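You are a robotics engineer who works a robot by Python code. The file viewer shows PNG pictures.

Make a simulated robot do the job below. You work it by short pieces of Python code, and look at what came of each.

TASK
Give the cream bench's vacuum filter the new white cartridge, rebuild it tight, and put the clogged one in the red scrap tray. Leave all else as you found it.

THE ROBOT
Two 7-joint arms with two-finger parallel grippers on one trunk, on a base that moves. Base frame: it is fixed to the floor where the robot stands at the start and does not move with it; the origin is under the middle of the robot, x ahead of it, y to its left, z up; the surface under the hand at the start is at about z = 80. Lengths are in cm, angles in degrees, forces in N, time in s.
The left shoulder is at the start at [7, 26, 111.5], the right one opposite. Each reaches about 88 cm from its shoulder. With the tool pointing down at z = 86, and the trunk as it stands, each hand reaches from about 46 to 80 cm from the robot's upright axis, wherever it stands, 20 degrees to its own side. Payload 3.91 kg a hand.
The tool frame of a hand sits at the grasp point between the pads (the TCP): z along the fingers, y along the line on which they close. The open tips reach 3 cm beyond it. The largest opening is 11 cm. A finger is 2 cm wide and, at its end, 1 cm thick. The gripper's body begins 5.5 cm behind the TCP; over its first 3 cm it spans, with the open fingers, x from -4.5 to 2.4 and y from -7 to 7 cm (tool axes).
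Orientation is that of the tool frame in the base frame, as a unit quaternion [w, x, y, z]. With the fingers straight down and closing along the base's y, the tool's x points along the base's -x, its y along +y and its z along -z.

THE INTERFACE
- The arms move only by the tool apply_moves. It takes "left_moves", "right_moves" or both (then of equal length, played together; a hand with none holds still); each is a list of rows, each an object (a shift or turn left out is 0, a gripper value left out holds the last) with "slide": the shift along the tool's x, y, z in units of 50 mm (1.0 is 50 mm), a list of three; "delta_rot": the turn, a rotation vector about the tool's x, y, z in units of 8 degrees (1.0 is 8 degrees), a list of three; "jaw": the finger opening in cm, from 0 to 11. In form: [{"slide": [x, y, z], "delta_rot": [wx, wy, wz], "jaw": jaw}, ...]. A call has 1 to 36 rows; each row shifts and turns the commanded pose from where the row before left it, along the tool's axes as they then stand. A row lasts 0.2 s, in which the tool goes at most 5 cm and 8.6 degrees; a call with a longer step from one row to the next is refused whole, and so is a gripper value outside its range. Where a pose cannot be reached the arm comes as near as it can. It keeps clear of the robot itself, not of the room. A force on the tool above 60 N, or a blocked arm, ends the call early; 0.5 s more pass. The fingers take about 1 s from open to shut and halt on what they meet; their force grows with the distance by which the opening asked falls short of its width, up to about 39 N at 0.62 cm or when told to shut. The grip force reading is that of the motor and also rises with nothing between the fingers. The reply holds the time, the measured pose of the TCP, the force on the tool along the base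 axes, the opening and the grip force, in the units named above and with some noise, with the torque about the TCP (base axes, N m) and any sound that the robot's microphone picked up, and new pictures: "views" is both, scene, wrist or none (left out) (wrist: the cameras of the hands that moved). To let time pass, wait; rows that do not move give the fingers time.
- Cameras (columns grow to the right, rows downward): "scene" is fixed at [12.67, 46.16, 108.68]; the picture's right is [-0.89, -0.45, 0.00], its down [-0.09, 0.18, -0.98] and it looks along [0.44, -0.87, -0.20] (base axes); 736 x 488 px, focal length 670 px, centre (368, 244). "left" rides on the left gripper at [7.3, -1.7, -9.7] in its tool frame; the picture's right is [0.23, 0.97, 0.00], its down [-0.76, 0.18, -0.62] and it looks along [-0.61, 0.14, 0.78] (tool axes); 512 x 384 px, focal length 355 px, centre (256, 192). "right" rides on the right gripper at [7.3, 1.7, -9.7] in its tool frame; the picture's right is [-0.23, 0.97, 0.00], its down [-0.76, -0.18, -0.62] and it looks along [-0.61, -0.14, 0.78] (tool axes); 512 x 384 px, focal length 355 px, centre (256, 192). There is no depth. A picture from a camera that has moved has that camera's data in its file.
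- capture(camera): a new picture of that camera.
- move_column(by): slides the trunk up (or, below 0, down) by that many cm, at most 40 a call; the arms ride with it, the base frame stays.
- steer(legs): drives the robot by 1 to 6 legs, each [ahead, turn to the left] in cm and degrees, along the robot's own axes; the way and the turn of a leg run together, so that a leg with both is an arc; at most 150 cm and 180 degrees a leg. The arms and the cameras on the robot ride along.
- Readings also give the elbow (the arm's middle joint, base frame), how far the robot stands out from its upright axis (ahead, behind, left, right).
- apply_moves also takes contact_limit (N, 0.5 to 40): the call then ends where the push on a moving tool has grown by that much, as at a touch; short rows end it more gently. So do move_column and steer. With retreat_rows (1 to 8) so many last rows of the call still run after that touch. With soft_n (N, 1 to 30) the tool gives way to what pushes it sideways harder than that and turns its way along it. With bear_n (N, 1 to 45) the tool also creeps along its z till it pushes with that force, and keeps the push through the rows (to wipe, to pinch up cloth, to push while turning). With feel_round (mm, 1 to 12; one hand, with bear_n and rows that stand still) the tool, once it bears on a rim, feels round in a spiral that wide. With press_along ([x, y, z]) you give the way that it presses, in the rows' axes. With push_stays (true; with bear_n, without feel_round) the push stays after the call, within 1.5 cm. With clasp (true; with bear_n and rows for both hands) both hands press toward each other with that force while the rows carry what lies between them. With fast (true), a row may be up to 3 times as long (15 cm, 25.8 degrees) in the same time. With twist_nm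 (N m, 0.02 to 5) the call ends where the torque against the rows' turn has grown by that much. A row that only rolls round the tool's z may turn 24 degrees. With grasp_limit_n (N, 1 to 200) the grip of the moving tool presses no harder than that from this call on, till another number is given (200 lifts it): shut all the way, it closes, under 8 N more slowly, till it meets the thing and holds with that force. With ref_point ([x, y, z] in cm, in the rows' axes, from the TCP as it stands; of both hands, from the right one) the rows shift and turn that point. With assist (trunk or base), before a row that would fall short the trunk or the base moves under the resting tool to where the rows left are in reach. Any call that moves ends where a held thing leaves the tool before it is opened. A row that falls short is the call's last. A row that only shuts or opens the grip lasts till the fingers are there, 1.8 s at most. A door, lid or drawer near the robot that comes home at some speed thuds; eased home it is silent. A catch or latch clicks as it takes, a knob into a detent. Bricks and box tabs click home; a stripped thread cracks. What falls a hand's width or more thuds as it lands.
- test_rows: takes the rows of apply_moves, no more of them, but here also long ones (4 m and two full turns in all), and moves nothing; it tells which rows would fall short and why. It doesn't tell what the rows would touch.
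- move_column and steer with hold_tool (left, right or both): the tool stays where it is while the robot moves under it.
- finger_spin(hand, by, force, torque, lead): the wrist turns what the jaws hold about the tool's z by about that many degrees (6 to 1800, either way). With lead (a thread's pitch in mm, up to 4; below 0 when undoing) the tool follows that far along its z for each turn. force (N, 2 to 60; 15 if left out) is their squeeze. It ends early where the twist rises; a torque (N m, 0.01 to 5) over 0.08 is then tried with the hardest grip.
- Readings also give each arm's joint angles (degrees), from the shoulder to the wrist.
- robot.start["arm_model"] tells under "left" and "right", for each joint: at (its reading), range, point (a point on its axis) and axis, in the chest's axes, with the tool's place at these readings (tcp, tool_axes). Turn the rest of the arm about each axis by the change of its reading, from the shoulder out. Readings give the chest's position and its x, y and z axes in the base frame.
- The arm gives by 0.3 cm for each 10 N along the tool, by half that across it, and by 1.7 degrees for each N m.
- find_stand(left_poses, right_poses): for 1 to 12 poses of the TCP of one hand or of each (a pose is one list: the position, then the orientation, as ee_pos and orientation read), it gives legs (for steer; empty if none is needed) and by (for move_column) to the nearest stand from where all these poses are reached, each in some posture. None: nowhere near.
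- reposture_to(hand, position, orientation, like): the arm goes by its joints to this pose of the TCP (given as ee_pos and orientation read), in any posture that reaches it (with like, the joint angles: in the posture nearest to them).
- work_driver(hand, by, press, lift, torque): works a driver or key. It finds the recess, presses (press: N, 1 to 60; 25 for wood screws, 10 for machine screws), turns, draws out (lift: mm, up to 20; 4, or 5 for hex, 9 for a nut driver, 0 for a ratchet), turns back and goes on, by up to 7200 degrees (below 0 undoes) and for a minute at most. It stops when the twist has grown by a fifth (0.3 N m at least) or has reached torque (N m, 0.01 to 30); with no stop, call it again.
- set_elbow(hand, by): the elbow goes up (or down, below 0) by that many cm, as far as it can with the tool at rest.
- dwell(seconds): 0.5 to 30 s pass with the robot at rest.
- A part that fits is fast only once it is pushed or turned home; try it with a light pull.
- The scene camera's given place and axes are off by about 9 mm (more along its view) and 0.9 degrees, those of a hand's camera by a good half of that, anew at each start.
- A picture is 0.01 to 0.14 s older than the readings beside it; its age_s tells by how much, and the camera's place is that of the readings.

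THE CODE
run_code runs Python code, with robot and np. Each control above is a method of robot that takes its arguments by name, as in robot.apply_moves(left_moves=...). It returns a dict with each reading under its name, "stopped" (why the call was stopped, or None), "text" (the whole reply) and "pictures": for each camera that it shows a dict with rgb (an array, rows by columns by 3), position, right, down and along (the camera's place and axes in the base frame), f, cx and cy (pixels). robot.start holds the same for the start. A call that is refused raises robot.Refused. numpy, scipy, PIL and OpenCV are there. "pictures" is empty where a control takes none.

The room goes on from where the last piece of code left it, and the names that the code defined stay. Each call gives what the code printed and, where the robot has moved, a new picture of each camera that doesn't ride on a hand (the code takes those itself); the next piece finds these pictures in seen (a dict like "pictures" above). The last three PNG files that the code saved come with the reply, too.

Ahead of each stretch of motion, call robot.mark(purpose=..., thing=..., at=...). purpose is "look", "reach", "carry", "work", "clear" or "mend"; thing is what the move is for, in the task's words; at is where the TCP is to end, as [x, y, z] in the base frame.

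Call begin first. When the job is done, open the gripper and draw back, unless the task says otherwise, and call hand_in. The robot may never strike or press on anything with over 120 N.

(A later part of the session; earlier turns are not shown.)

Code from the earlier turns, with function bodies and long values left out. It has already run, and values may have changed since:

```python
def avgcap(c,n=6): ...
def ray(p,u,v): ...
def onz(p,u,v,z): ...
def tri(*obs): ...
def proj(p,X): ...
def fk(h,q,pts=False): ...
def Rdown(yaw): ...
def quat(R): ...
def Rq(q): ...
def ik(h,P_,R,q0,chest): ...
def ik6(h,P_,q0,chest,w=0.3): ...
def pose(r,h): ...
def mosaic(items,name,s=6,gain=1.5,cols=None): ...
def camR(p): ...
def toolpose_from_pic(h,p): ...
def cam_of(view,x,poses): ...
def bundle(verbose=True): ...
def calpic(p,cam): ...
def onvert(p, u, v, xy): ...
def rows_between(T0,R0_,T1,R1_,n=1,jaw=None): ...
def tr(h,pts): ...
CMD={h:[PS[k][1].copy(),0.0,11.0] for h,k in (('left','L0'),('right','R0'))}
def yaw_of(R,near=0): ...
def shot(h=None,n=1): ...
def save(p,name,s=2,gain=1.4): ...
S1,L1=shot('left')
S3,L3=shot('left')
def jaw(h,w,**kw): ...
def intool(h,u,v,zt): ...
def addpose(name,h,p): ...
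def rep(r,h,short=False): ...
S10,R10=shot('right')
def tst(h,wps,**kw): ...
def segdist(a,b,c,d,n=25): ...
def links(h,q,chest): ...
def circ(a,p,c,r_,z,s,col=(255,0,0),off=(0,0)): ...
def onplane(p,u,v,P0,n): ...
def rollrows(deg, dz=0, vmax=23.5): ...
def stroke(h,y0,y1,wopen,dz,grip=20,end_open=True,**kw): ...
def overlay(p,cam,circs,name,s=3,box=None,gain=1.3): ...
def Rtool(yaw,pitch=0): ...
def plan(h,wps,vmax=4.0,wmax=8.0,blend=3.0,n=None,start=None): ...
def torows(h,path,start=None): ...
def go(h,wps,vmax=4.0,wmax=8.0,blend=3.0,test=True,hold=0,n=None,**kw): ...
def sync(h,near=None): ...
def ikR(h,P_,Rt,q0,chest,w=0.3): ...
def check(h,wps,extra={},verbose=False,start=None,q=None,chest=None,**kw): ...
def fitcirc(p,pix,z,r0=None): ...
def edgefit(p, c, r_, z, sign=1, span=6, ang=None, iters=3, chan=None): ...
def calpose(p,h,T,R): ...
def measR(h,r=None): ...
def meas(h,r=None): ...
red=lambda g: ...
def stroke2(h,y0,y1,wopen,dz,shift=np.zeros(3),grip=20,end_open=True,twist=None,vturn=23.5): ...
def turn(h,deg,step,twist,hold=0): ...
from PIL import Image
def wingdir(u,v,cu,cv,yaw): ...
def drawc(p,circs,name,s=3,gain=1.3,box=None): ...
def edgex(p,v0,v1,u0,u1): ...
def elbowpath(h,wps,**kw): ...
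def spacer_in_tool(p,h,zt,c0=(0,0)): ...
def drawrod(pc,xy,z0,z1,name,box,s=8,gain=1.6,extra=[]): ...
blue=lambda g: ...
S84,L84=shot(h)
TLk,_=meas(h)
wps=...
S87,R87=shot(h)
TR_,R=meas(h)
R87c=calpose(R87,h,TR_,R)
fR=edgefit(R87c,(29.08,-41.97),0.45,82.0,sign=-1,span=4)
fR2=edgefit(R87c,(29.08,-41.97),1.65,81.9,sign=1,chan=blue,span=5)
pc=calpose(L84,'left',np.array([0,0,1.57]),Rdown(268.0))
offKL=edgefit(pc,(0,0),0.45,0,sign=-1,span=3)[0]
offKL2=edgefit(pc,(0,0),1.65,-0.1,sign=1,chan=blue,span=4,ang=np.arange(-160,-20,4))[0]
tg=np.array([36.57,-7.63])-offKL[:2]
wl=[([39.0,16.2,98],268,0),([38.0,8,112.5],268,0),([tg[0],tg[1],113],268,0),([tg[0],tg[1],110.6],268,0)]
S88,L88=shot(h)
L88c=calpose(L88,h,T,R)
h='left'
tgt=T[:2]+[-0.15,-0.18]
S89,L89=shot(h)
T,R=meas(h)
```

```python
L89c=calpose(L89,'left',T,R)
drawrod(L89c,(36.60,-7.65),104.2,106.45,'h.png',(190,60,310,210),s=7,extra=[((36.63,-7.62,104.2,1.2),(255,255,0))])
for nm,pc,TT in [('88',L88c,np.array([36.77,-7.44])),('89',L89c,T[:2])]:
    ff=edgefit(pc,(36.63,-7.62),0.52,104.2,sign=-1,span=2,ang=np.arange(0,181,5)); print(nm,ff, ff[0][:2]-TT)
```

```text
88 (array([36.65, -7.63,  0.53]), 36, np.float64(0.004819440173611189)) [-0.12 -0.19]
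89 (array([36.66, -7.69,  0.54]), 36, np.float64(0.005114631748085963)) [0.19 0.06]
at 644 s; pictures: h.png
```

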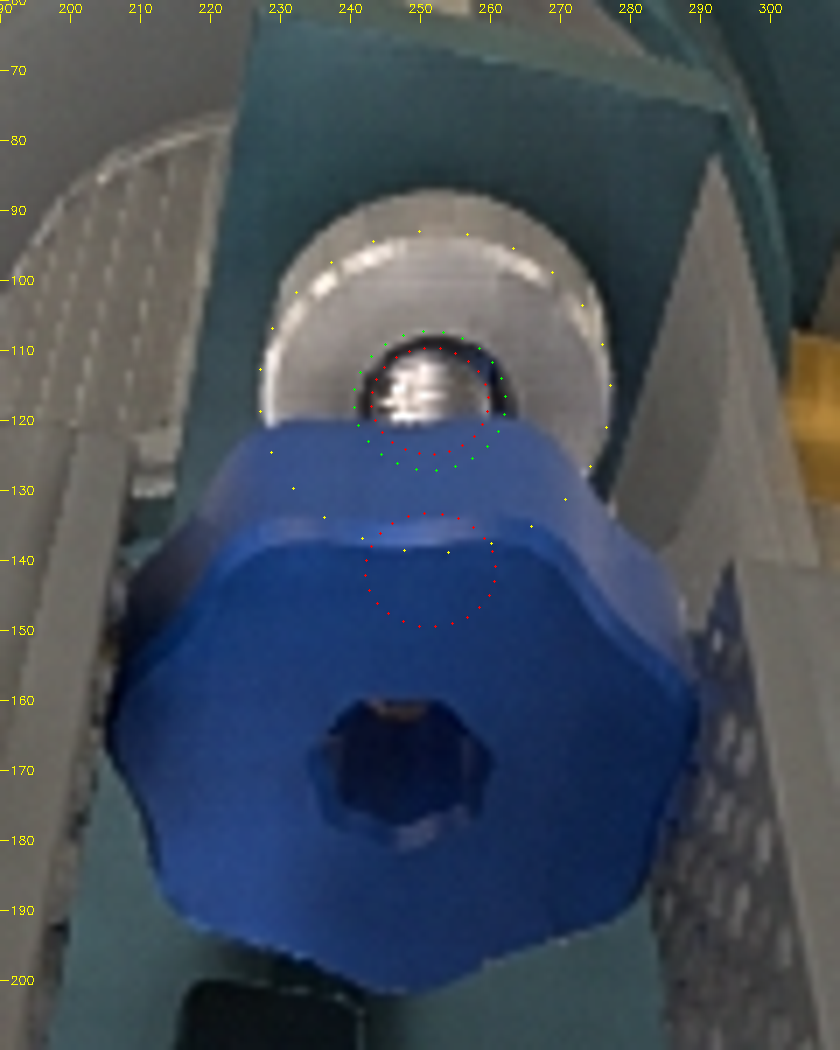

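```python
h='left'
tgt=T[:2]+[0.15,0.10]
r=go(h,[([tgt[0],tgt[1],110.1],268.05,0),([tgt[0],tgt[1],107.8],268.05,0)],vmax=0.2,blend=0.05,contact_limit=6)
S90,L90=shot(h)
T,R=meas(h); print(T)
mosaic([(L3,(250,160),50),(L90,(250,160),50),(S3,(412,130),50),(S90,(412,130),50)],'h.png',s=7,gain=1.3,cols=2)
```

```text
t=646.9 left pos[ 36.47  -7.67 108.28] fk[ 36.51  -7.54 108.42] cmd[ 36.62  -7.66 107.8 ] yaw 268.1 tilt[-0.08  0.08] F[-1.9, 2.5, 0.4] M[0.1, 0.04, 0.0] w=3.34 gf=19.1 q=[96.7, -15.3, -110.0, 101.6, -67.6, 2.1, 114.3] chest=[0.01, 0.02, 140.83] stop=stopped in row 13 (left hand): the force on the tool changed by as much as was asked; the commanded pose now lies on the row's line, as far along as the tool got
    ["left joints allow a turn about the tool's z of: [170.0, -60.0]", "stopped in row 13 (left hand): the force on the tool changed by as much as was asked; the commanded pose now lies on the row's line, as far along as the tool got"]
    elbow [42.79, 13.08, 143.69] out [49.9, 28.4, 33.0, 66.1]
sync left [ 36.54  -7.59 108.33] 268.1 [ 0.1 -0.  -0. ]
[ 36.54  -7.59 108.33]
at 647 s; pictures: scene, h.png
```

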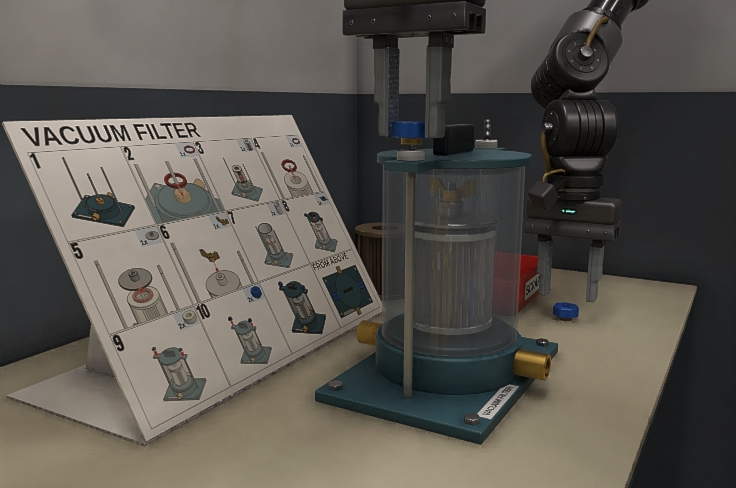

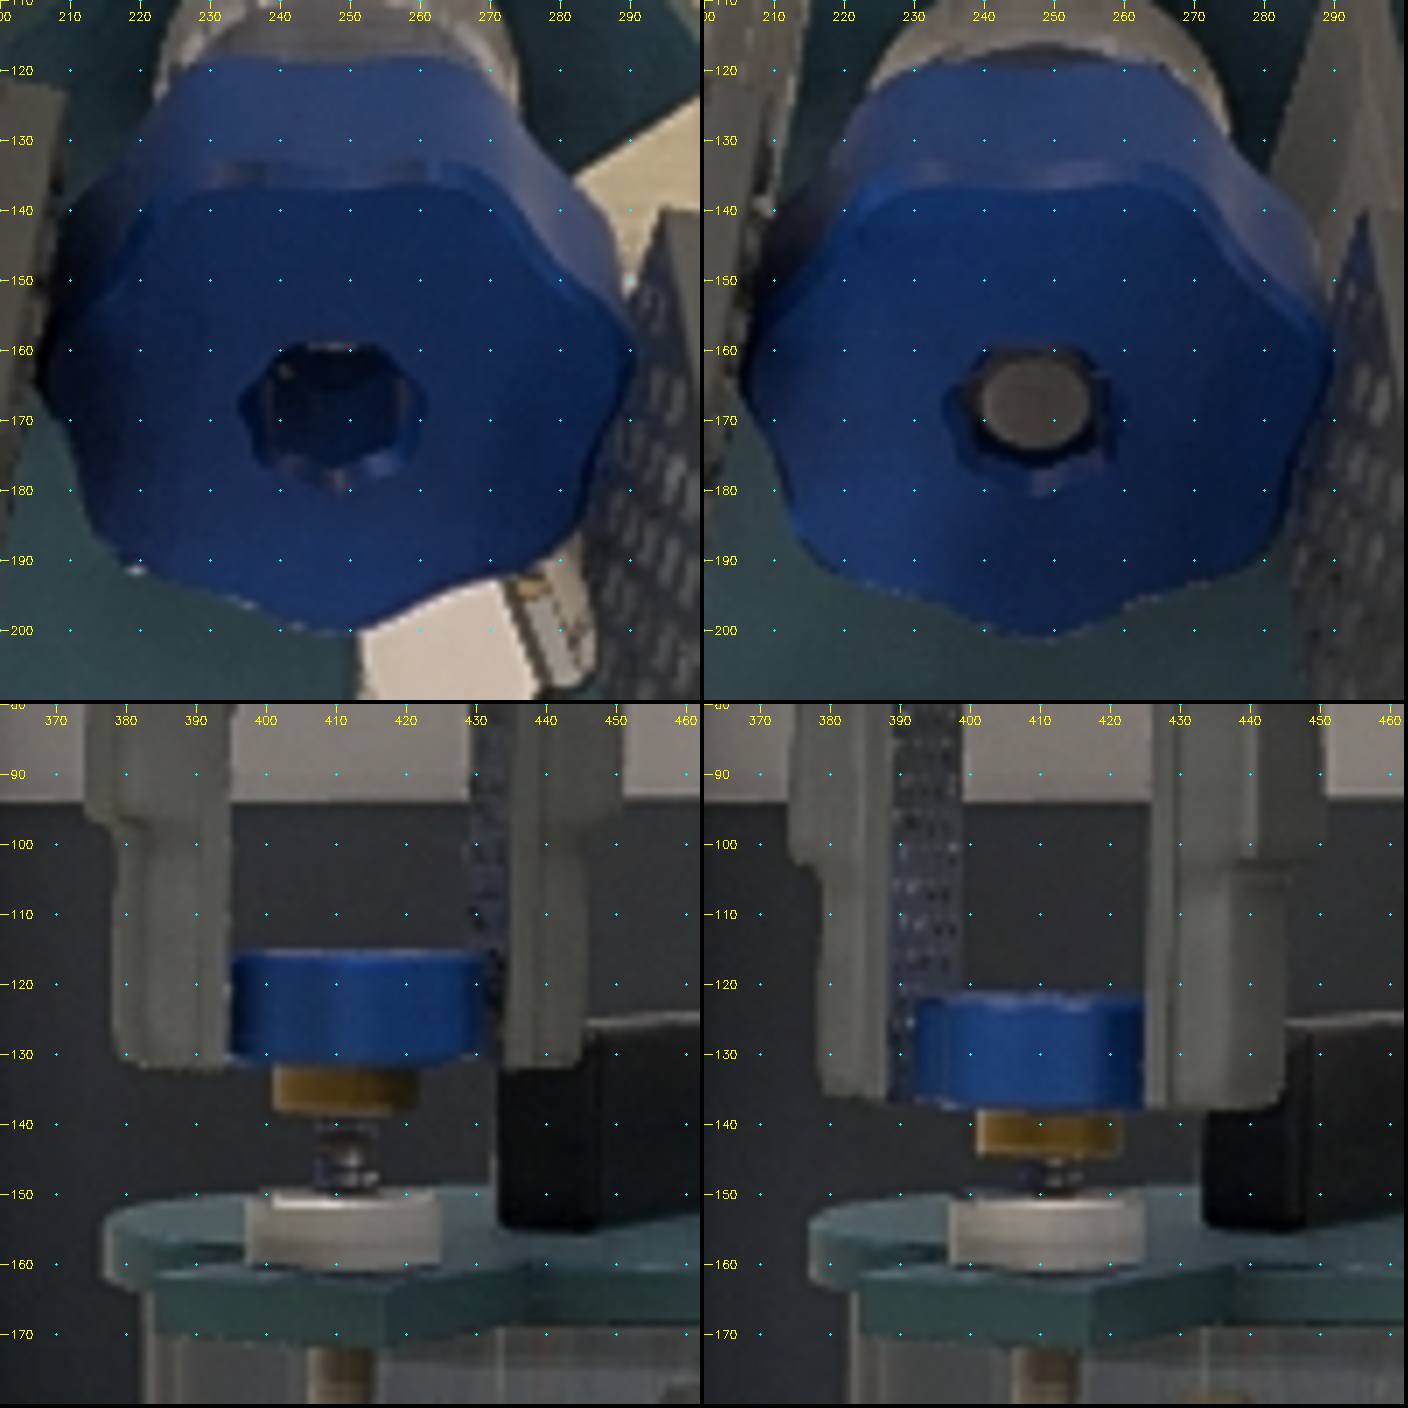

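```python
h='left'
robot.mark(purpose='work',thing='left blue knob',at=[36.57,-7.62,107.8])
r=robot.finger_spin(hand='left',by=1700,force=15,torque=0.6,lead=1.25)
print(r['text']); LAST=r
S91,L91=shot(h)
mosaic([(L91,(250,160),60),(S91,(412,130),60)],'h.png',s=7,gain=1.3,cols=2)
```

```text
clock: 710.6
left_ee_pos: [36.45, -7.6, 107.77]
left_orientation: [0.001, 0.854, -0.52, 0.001]
left_wrist_force: [-0.8, 0.2, 0.5]
left_mean force: [0.09, 0.37, -0.17]
left_moment: [0.02, 0.0, -0.01]
left_grip_width: 5.11
left_gripper_force: 0.0
left_joint angles: [93.6, -14.5, -108.2, 101.0, -70.5, -0.3, -37.6]
left_elbow: [42.86, 13.69, 142.05]
right_ee_pos: [28.91, -42.1, 86.11]
right_orientation: [0.0, 0.719, 0.695, 0.0]
right_wrist_force: [0.1, -0.4, -0.5]
right_mean force: [0.05, 0.02, -0.03]
right_moment: [-0.01, 0.02, -0.03]
right_grip_width: 5.04
right_gripper_force: 0.1
right_joint angles: [62.1, 61.5, -123.5, 108.9, -35.4, -28.7, -141.3]
right_elbow: [24.35, -58.31, 129.99]
trunk travel left (down, up): [-91.7, 2.3]
robot x, y, heading: [-0.0, -0.01, 0.0]
stands out: [50.0, 28.4, 32.9, 66.1]
chest position: [0.07, -0.09, 140.99]
chest axes: [[1.0, 0.0, -0.0001], [0.0, 1.0, 0.0003], [0.0001, -0.0003, 1.0]]
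fingers rolled: 1050.0
strokes: 8
at 711 s; pictures: scene, h.png
```

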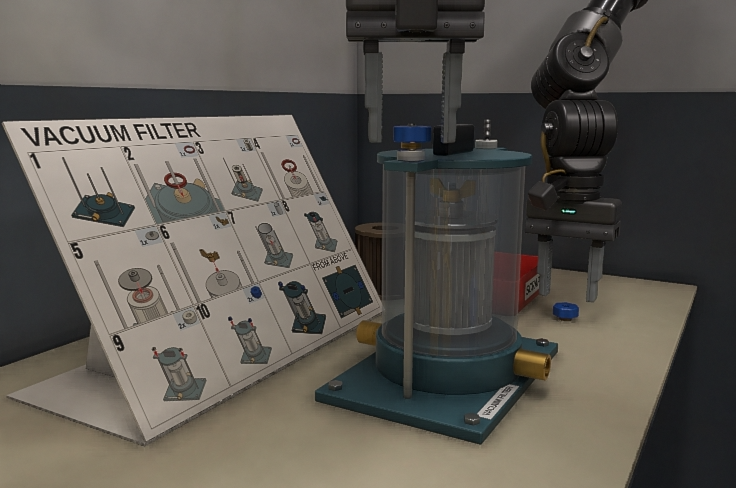

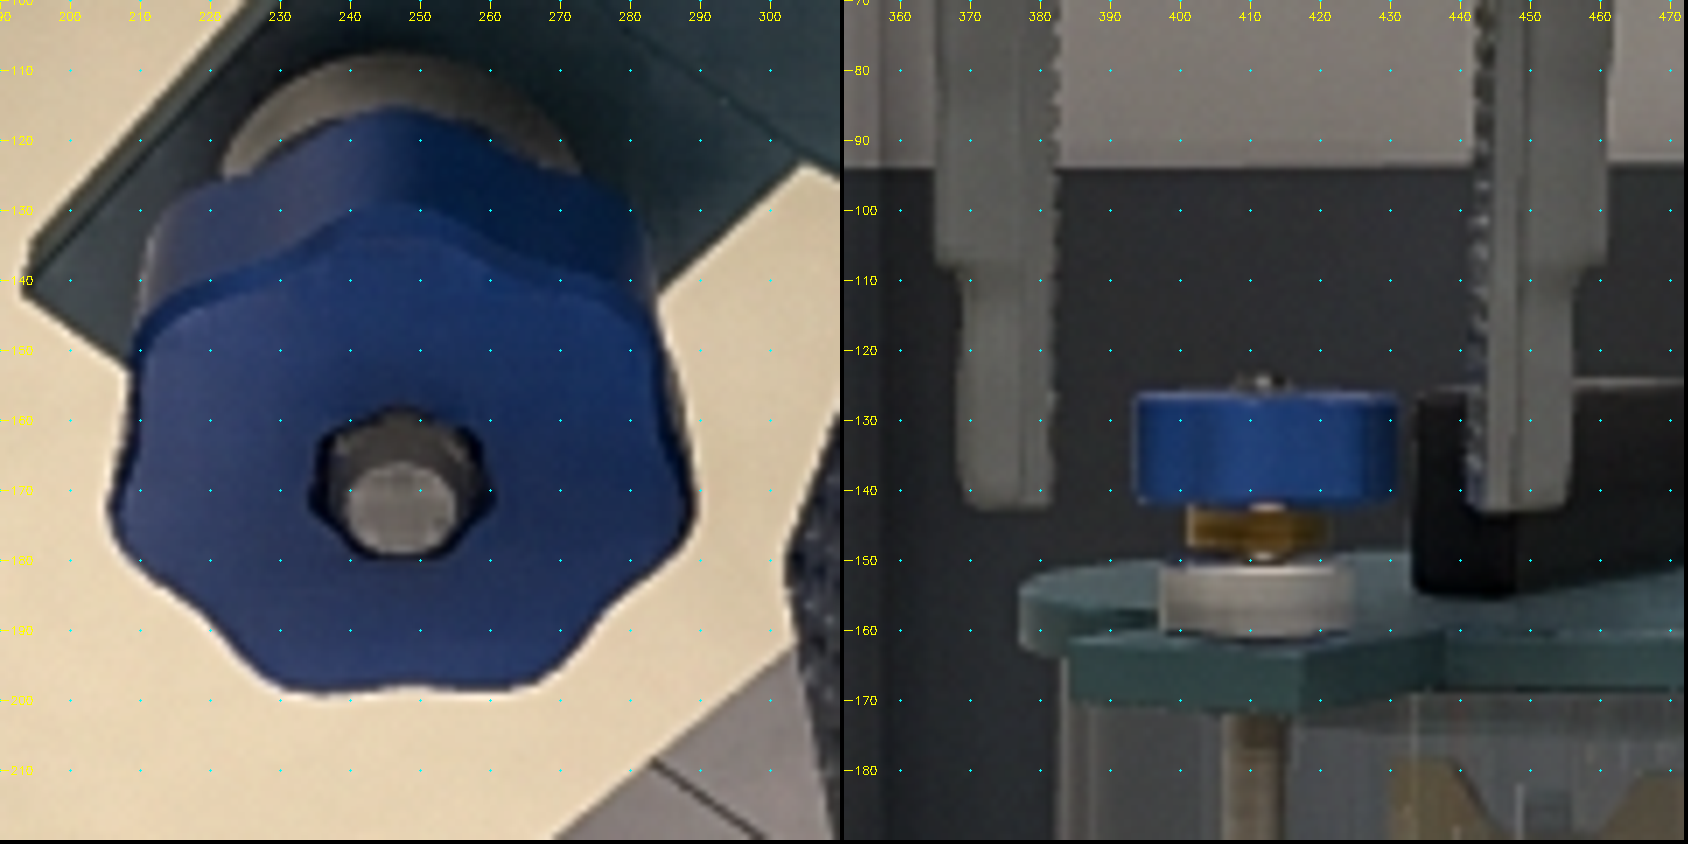

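```python
r=robot.finger_spin(hand='left',by=900,force=15,torque=0.6,lead=1.25)
print(r['text']); LAST=r
S92,L92=shot(h)
mosaic([(L92,(250,160),60),(S92,(412,130),60),(S1,(412,130),60)],'h.png',s=5,gain=1.3,cols=3)
```

```text
clock: 759.0
left_ee_pos: [36.58, -7.6, 107.38]
left_orientation: [-0.003, -0.438, 0.899, -0.003]
left_wrist_force: [-1.1, 1.1, 0.1]
left_mean force: [-0.1, 0.25, 0.18]
left_moment: [-0.01, -0.03, 0.02]
left_grip_width: 5.08
left_gripper_force: 0.1
left_joint angles: [92.6, -14.2, -108.0, 100.6, -70.7, -1.0, -103.8]
left_elbow: [43.1, 13.77, 141.66]
right_ee_pos: [28.92, -42.1, 86.11]
right_orientation: [0.0, 0.719, 0.695, 0.0]
right_wrist_force: [0.6, -0.6, 0.4]
right_mean force: [-0.01, 0.11, -0.01]
right_moment: [-0.01, 0.01, -0.01]
right_grip_width: 5.04
right_gripper_force: 0.0
right_joint angles: [62.1, 61.5, -123.5, 108.8, -35.4, -28.7, -141.3]
right_elbow: [24.35, -58.31, 129.99]
trunk travel left (down, up): [-92.0, 2.0]
robot x, y, heading: [-0.0, -0.01, 0.0]
stands out: [50.0, 28.4, 32.9, 66.1]
chest position: [0.08, -0.09, 140.99]
chest axes: [[1.0, 0.0, -0.0002], [0.0, 1.0, 0.0003], [0.0002, -0.0003, 1.0]]
fingers rolled: 620.0
strokes: 6
stopped: the twist at the wrist rose to the torque asked for
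at 759 s; pictures: scene, h.png
```

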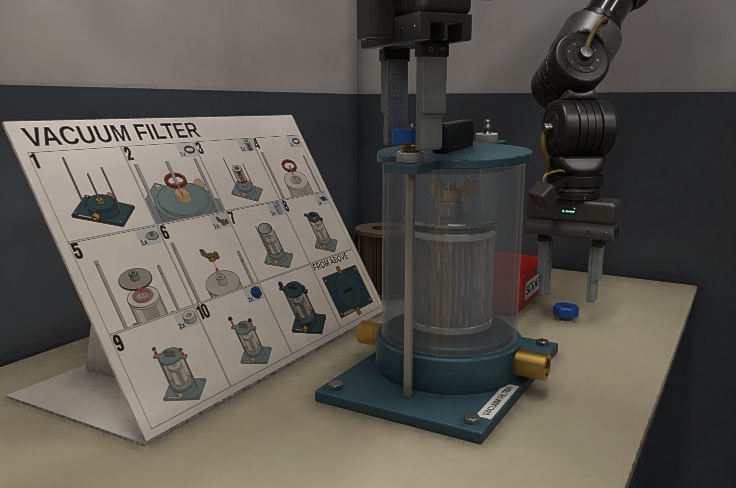

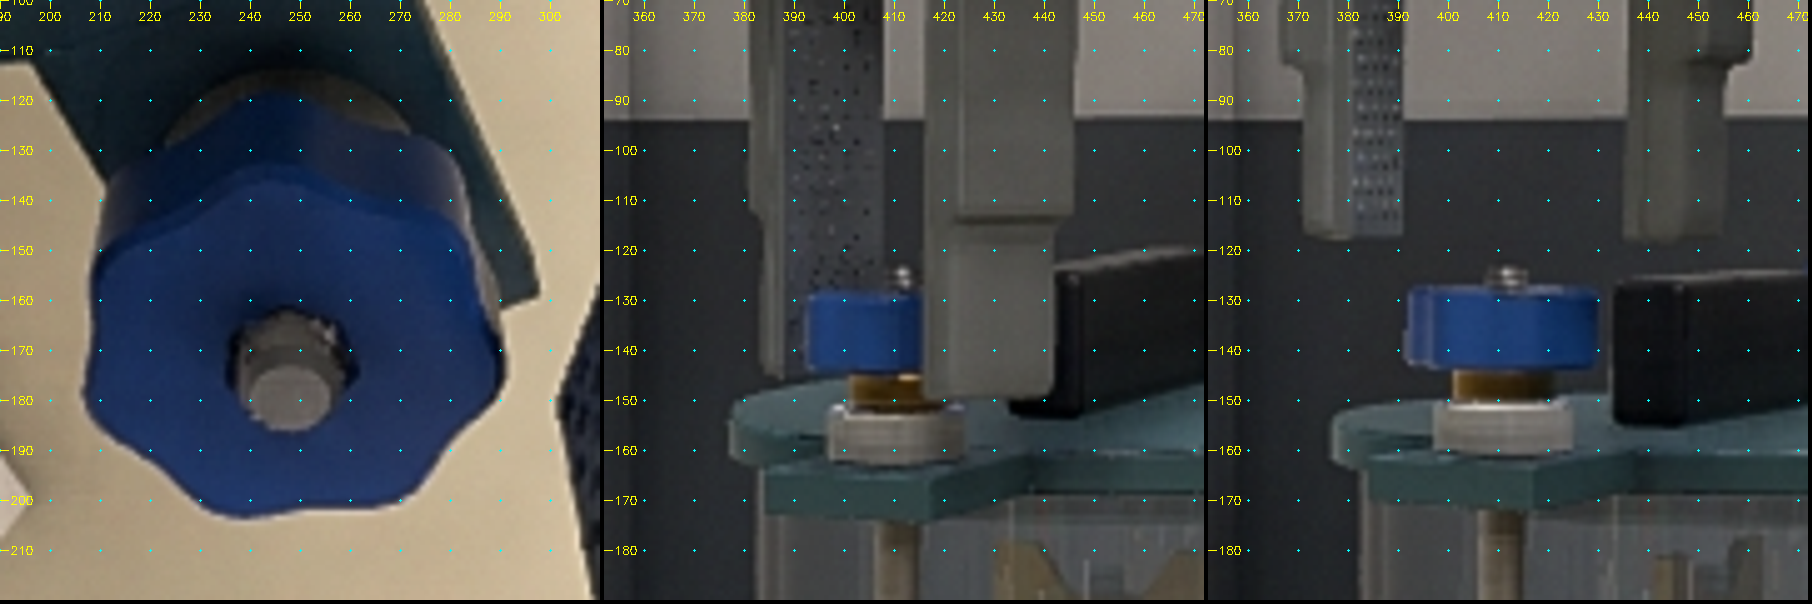

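```python
def edgey(p,u0,u1,v0,v1,chan=None):
    g=p['rgb'][v0:v1,u0:u1].astype(float); g=(g if chan is None else chan(g)[...,None]).mean(1); d=np.linalg.norm(np.diff(g,axis=0),axis=1); k=np.argmax(d); lo=max(0,k-1); w=d[lo:k+2]; return v0+1+np.sum(w*np.arange(lo,lo+len(w)))/w.sum()
def hts(p):
    return dict(knobtop=round(edgey(p,396,404,120,134,blue),2),knobbot=round(edgey(p,402,414,138,148,blue),2),spbot=round(edgey(p,402,414,157,167),2),earbot=round(edgey(p,392,404,167,178),2),rspacer=round(edgey(p,478,483,126,143),2))
for nm in ['S1','S88','S91','S92']: print(nm,hts(globals()[nm]))
a=np.vstack([S91['rgb'][110:190,365:545],S92['rgb'][110:190,365:545]])
Image.fromarray(np.clip(a*1.6,0,255).astype(np.uint8)).resize((1440,1280),Image.BICUBIC).save('s.png')
a=np.hstack([S91['rgb'][300:370,365:545],S92['rgb'][300:370,365:545]])
Image.fromarray(np.clip(a*1.8,0,255).astype(np.uint8)).resize((1800,350),Image.BICUBIC).save('h.png')
```

```text
S1 {'knobtop': np.float64(128.03), 'knobbot': np.float64(143.96), 'spbot': np.float64(161.02), 'earbot': np.float64(170.9), 'rspacer': np.float64(141.06)}
S88 {'knobtop': np.float64(123.0), 'knobbot': np.float64(144.37), 'spbot': np.float64(160.99), 'earbot': np.float64(171.01), 'rspacer': np.float64(140.04)}
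S91 {'knobtop': np.float64(126.78), 'knobbot': np.float64(142.1), 'spbot': np.float64(160.98), 'earbot': np.float64(170.97), 'rspacer': np.float64(140.06)}
S92 {'knobtop': np.float64(128.81), 'knobbot': np.float64(144.81), 'spbot': np.float64(163.01), 'earbot': np.float64(173.9), 'rspacer': np.float64(132.94)}
at 759 s; pictures: s.png, h.png
```

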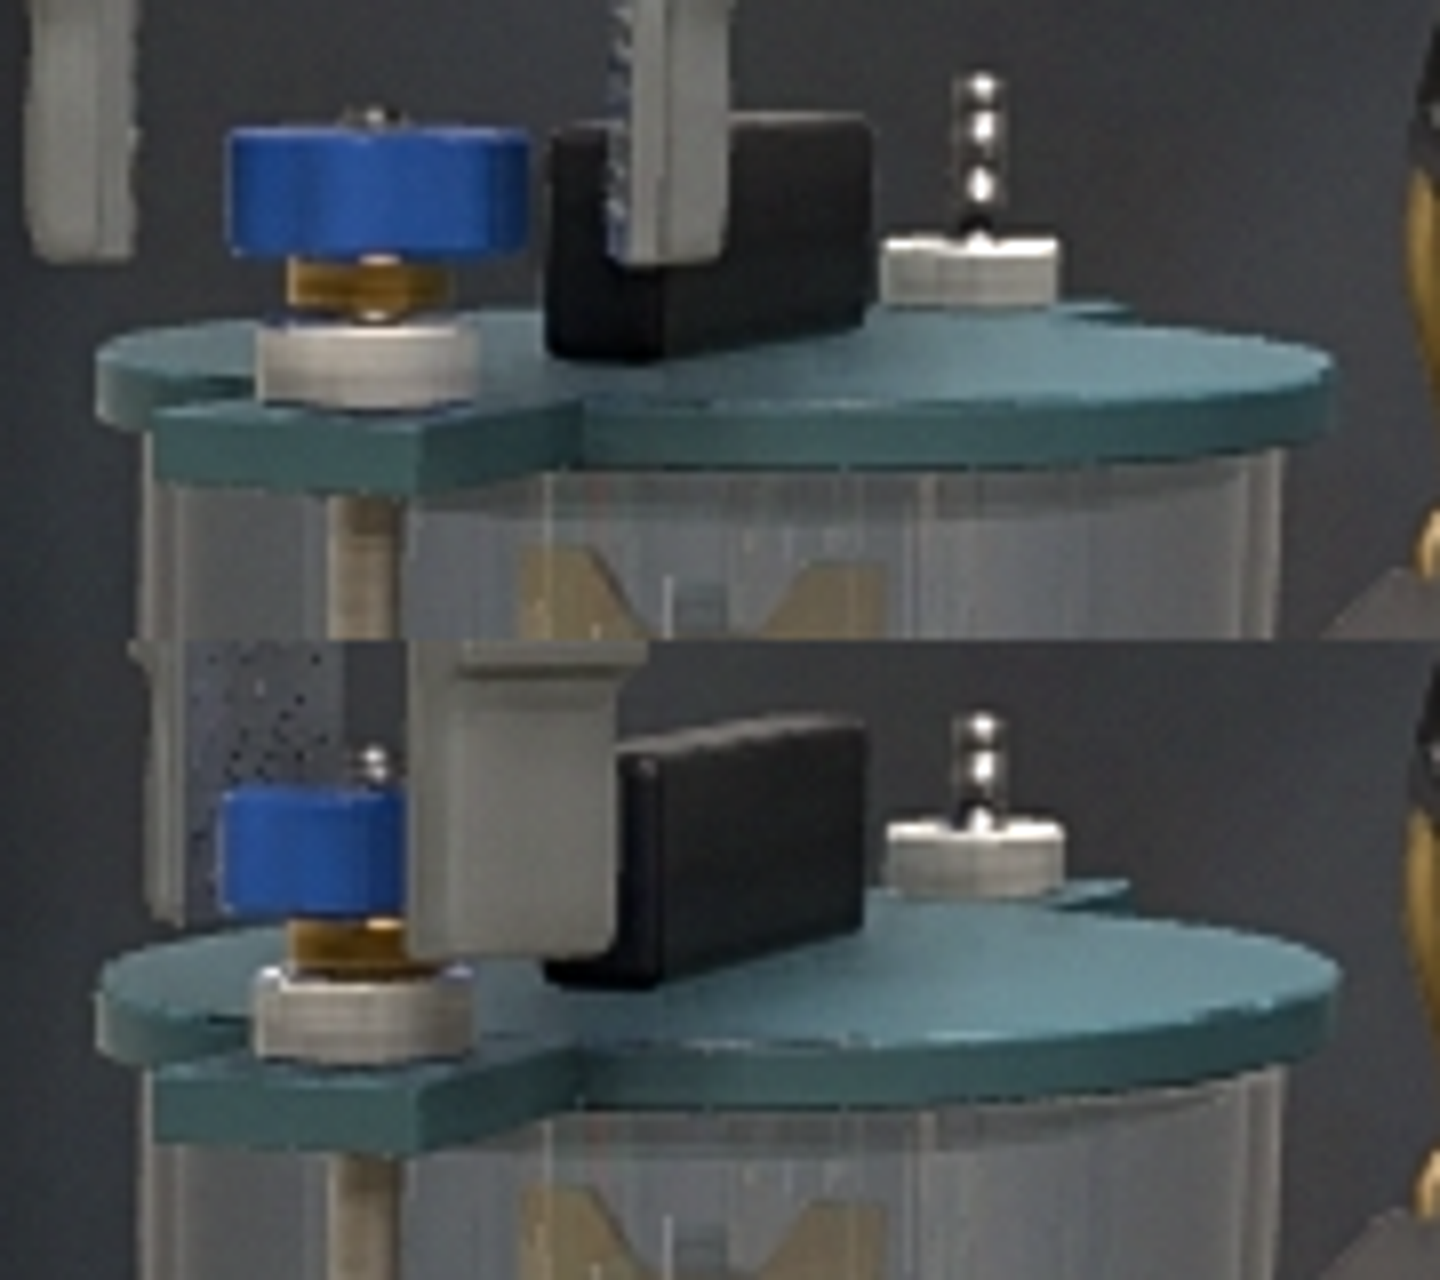

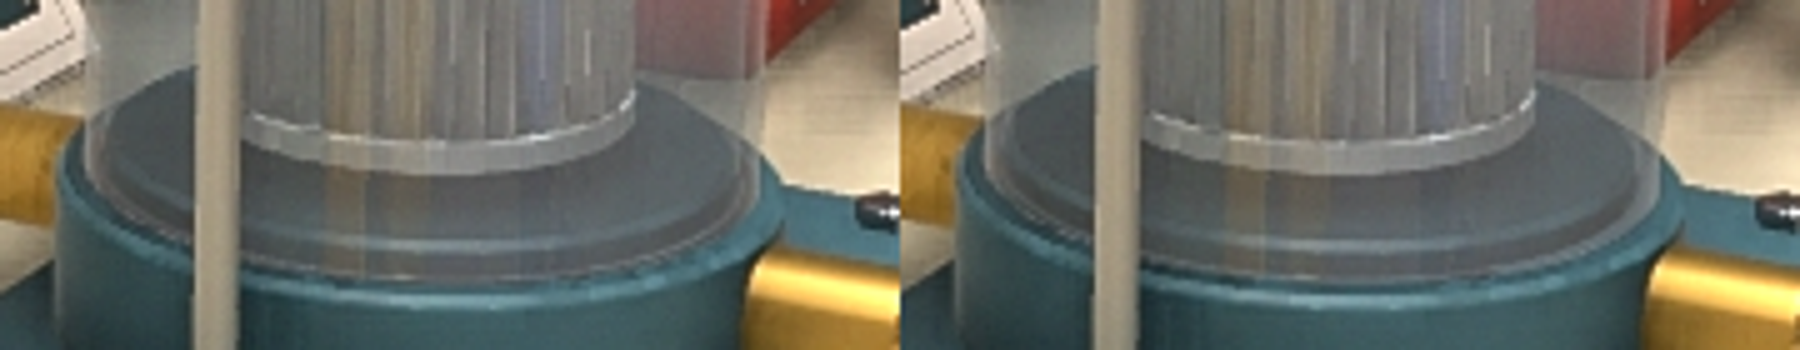

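```python
h='left'
robot.mark(purpose='mend',thing='left blue knob',at=[36.57,-7.62,107.6])
r=robot.finger_spin(hand='left',by=-290,force=25,torque=1.0,lead=-1.25)
print(r['text']); LAST=r
S93,L93=shot(h)
print(hts(S93))
a=np.vstack([S91['rgb'][110:190,365:545],S93['rgb'][110:190,365:545]])
Image.fromarray(np.clip(a*1.6,0,255).astype(np.uint8)).resize((1440,1280),Image.BICUBIC).save('s.png')
```

```text
clock: 781.4
left_ee_pos: [36.39, -7.67, 107.55]
left_orientation: [0.006, 0.988, -0.157, 0.001]
left_wrist_force: [0.9, 0.3, 0.3]
left_mean force: [-0.23, 0.12, 0.16]
left_moment: [-0.04, 0.02, 0.01]
left_grip_width: 4.77
left_gripper_force: 0.0
left_joint angles: [92.0, -14.0, -107.1, 100.8, -71.8, -1.6, 6.2]
left_elbow: [42.94, 14.0, 141.37]
right_ee_pos: [28.92, -42.1, 86.11]
right_orientation: [0.0, 0.719, 0.695, 0.0]
right_wrist_force: [0.6, 0.3, 0.6]
right_mean force: [-0.09, -0.04, -0.13]
right_moment: [0.0, 0.03, -0.01]
right_grip_width: 5.04
right_gripper_force: 0.0
right_joint angles: [62.0, 61.5, -123.5, 108.8, -35.4, -28.7, -141.3]
right_elbow: [24.12, -57.87, 130.07]
trunk travel left (down, up): [-92.0, 2.0]
robot x, y, heading: [-0.0, -0.01, 0.0]
stands out: [50.0, 28.4, 32.9, 66.1]
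chest position: [0.08, -0.09, 141.01]
chest axes: [[1.0, 0.0, -0.0001], [0.0, 1.0, 0.0003], [0.0001, -0.0003, 1.0]]
fingers rolled: -290.0
strokes: 3
{'knobtop': np.float64(129.12), 'knobbot': np.float64(143.87), 'spbot': np.float64(161.01), 'earbot': np.float64(171.12), 'rspacer': np.float64(140.09)}
at 781 s; pictures: scene, s.png
```

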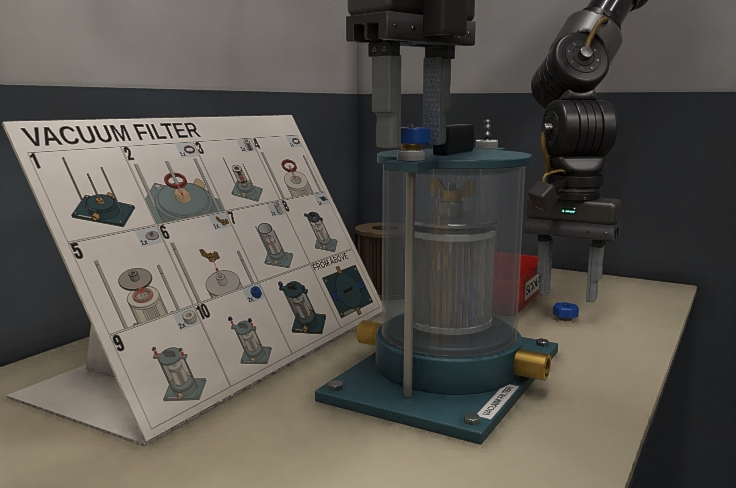

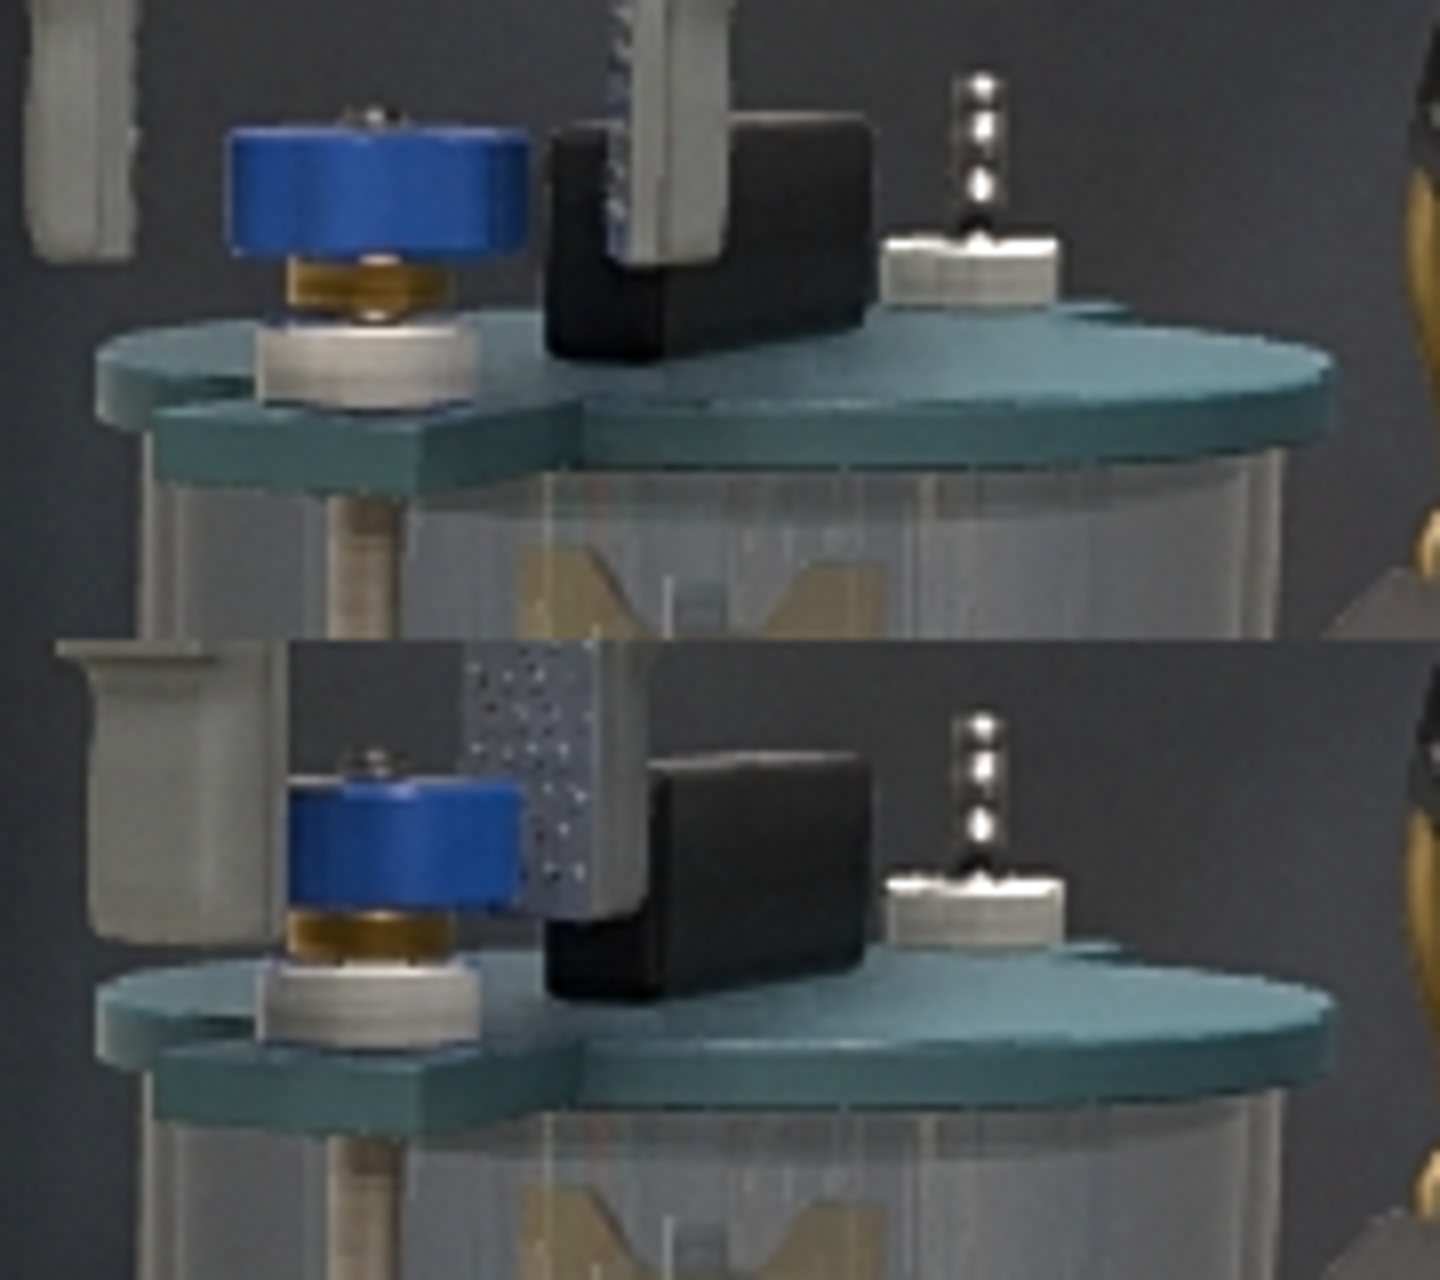

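```python
h='left'
CMD[h][2]=4.8; sync(h,162); TL93=CMD[h][0].copy()
robot.mark(purpose='clear',thing='left blue knob',at=[36.8,1.0,112.0])
r=go(h,[([36.45,-7.65,111.6],CMD[h][1],4.8),([36.8,1.0,112.0],CMD[h][1],4.8)],blend=1.2,vmax=3)
h='right'
robot.mark(purpose='reach',thing='right blue knob',at=[29.09,-42.0,83.5])
R94=robot.capture(camera=h)['pictures'][h]; TR_,R=meas(h); R94c=calpose(R94,h,TR_,R)
fR=edgefit(R94c,(29.08,-41.97),0.45,82.0,sign=-1,span=4)[0]; fR2=edgefit(R94c,(29.08,-41.97),1.65,81.9,sign=1,chan=blue,span=5)[0]; print(TR_,fR,fR2)
CMD[h][0]=TR_.copy(); kc=(fR[:2]+fR2[:2])/2
r=go(h,[([kc[0],kc[1],83.45],268.2,4.4)],vmax=1.5)
r=jaw(h,0.0,grasp_limit_n=20)
S95,R95=shot(h); TRk,_=meas(h); print(TRk)
mosaic([(R95,(248,160),55),(R10,(248,160),55)],'h.png',s=8,gain=1.2)
```

```text
sync left [ 36.51  -7.64 107.55] 162.0 [-0.65 -0.05 -0.  ]
t=783.2 left pos[ 36.66   1.28 112.04] fk[ 36.83   1.14 111.89] cmd[ 36.8   1.  112. ] yaw 162.1 tilt[-0.02 -0.11] F[0.6, -0.5, -0.2] M[0.01, 0.01, -0.04] w=4.77 gf=0.0 q=[99.4, -1.5, -106.6, 118.4, -70.6, 0.3, 10.6] chest=[0.13, -0.05, 140.97] stop=None
    ["left joints allow a turn about the tool's z of: [180.0, -160.0]"]
    elbow [44.23, 22.15, 146.22] out [51.8, 28.4, 32.3, 66.0]
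[ 29.03 -42.06  86.06] [ 29.14 -42.14   0.32] [ 29.16 -42.08   1.56]
t=784.5 right pos[ 29.07 -41.94  83.24] fk[ 29.   -42.02  83.25] cmd[ 29.15 -42.11  83.45] yaw 268.1 tilt[-0.08  0.08] F[0.5, 0.8, 0.1] M[0.0, 0.02, 0.03] w=4.5 gf=0.1 q=[58.4, 58.8, -123.4, 103.7, -31.8, -27.6, -143.2] chest=[0.12, -0.1, 140.96] stop=None
    ["right joints allow a turn about the tool's z of: [330.0, -30.0]"]
    elbow [24.79, -56.63, 128.2] out [51.8, 28.4, 32.3, 65.1]
t=785.6 right pos[ 29.09 -41.99  83.26] fk[ 29.07 -41.99  83.29] cmd[ 29.15 -42.11  83.45] yaw 268.1 tilt[-0.08  0.08] F[-0.4, -0.5, -0.1] M[0.02, -0.01, -0.02] w=3.31 gf=18.6 q=[58.5, 58.8, -123.4, 103.7, -31.8, -27.5, -143.2] chest=[0.11, -0.1, 140.96] stop=None
    ['left_mean force: [-0.22, -0.18, -0.05]', 'right_mean force: [0.12, 0.22, 0.24]', "right joints allow a turn about the tool's z of: [330.0, -30.0]"]
    elbow [24.75, -56.99, 128.17] out [51.8, 28.4, 32.3, 65.1]
[ 29.08 -42.04  83.32]
at 786 s; pictures: scene, h.png
```

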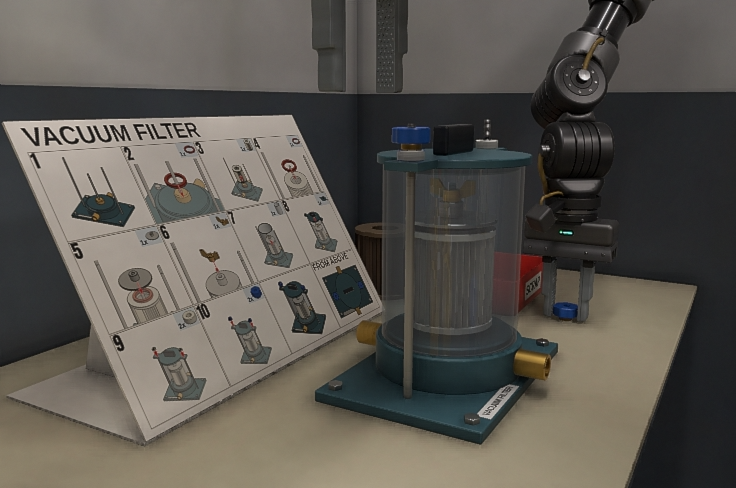

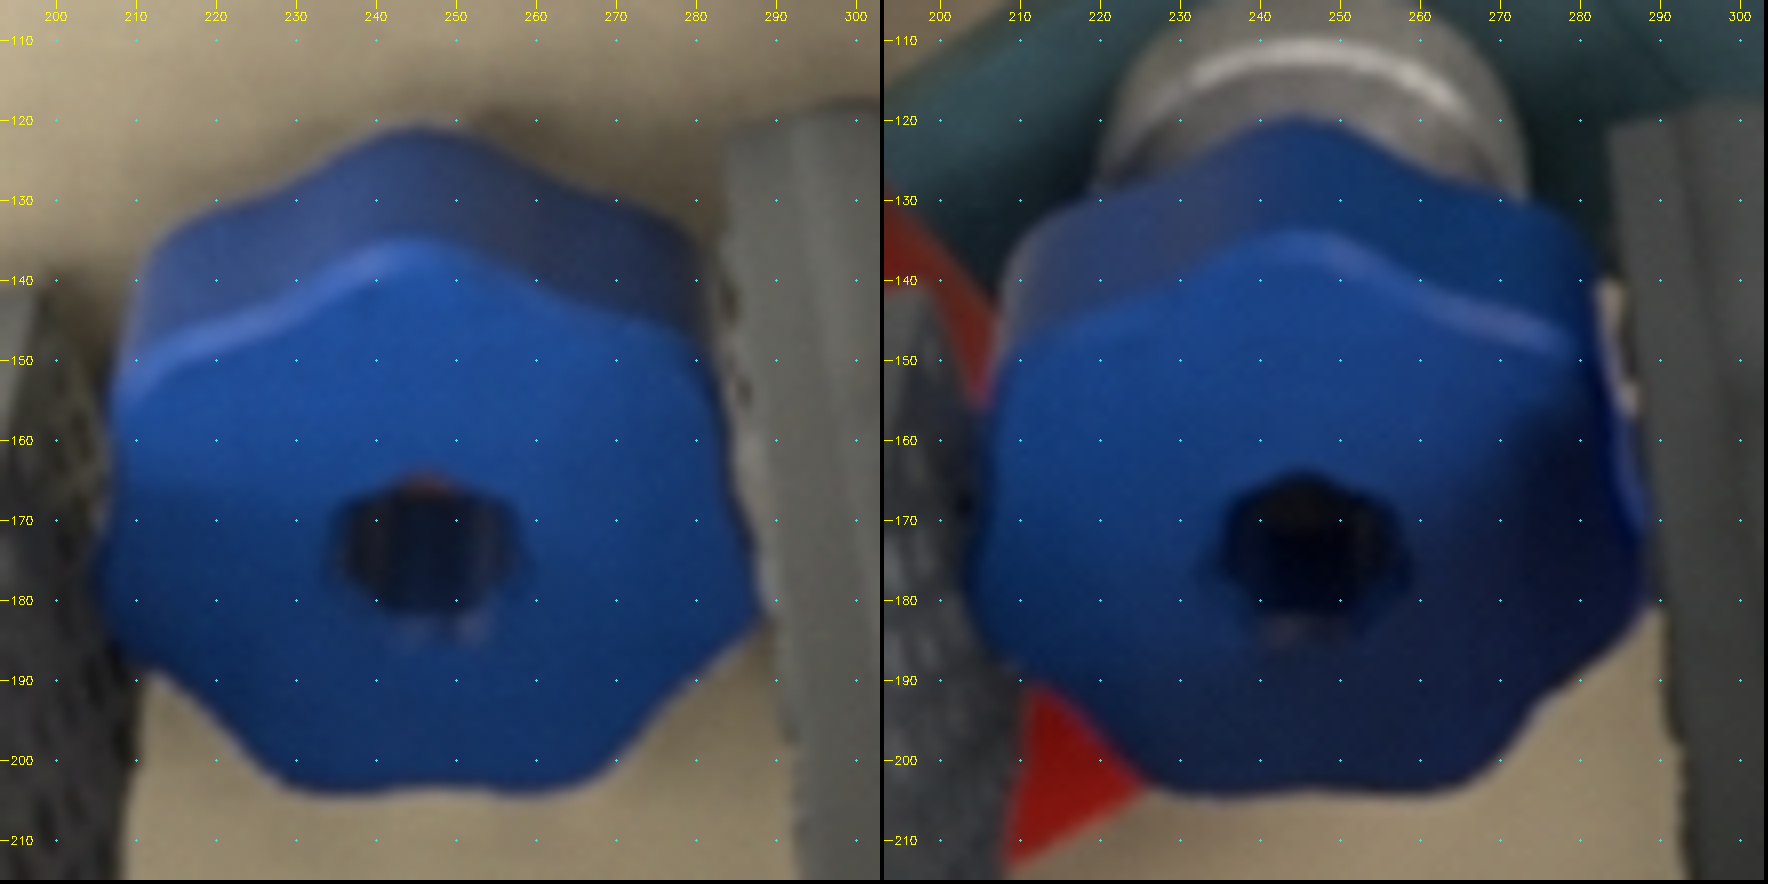

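```python
h='right'
robot.mark(purpose='carry',thing='right blue knob',at=[35.84,-26.42,108.0])
CMD[h][0]=TRk.copy()
offKR=intool('right',246,175,1.3); print(offKR)
wps=[([29.08,-41.9,88],268.2,0),([29.2,-39.8,96],268.2,0),([34.5,-37.0,111.5],268.2,0),([35.84,-26.42,112.5],268.2,0),([35.84,-26.42,110.25],268.2,0)]
check(h,wps,blend=[2,4,4,1.5])
r=go(h,wps,blend=[2,4,4,1.5],hold=1,grasp_limit_n=20)
S96,R96=shot(h)
T,R=meas(h); print(T)
R96c=calpose(R96,h,T,R)
ff=edgefit(R96c,(35.84,-26.43),0.52,104.2,sign=-1,span=2,ang=np.arange(0,181,5)); print(ff, ff[0][:2]-T[:2])
drawrod(R96c,(35.84,-26.43),104.2,106.45,'h.png',(190,60,310,210),s=7,gain=1.1)
mosaic([(S96,(487,120),35)],'s.png',s=12,gain=1.6)
```

```text
[-0.03  0.01  1.3 ]
elbow y min -60.1 joint margin 3 err 0.01 end q [ 104.   38. -123.  139.  -65.  -10.  -83.] {('cam', 'rodR'): (4.0, [30.0, -39.0, 98.0])}
t=788.9 right pos[ 35.62 -26.46 110.51] fk[ 35.78 -26.56 110.39] cmd[ 35.84 -26.42 110.25] yaw 268.1 tilt[-0.08  0.08] F[0.3, 0.2, -0.1] M[0.01, -0.02, 0.04] w=3.31 gf=18.9 q=[102.0, 39.6, -119.5, 139.2, -68.5, -9.8, -82.6] chest=[0.09, -0.03, 140.99] stop=None
    ["right joints allow a turn about the tool's z of: [250.0, -90.0]"]
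    elbow [37.36, -47.96, 146.13] out [51.7, 28.4, 32.3, 55.8]
[ 35.75 -26.55 110.44]
(array([ 35.8 , -26.45,   0.5 ]), 37, np.float64(0.0052241195090980685)) [0.05 0.1 ]
at 789 s; pictures: scene, h.png, s.png
```

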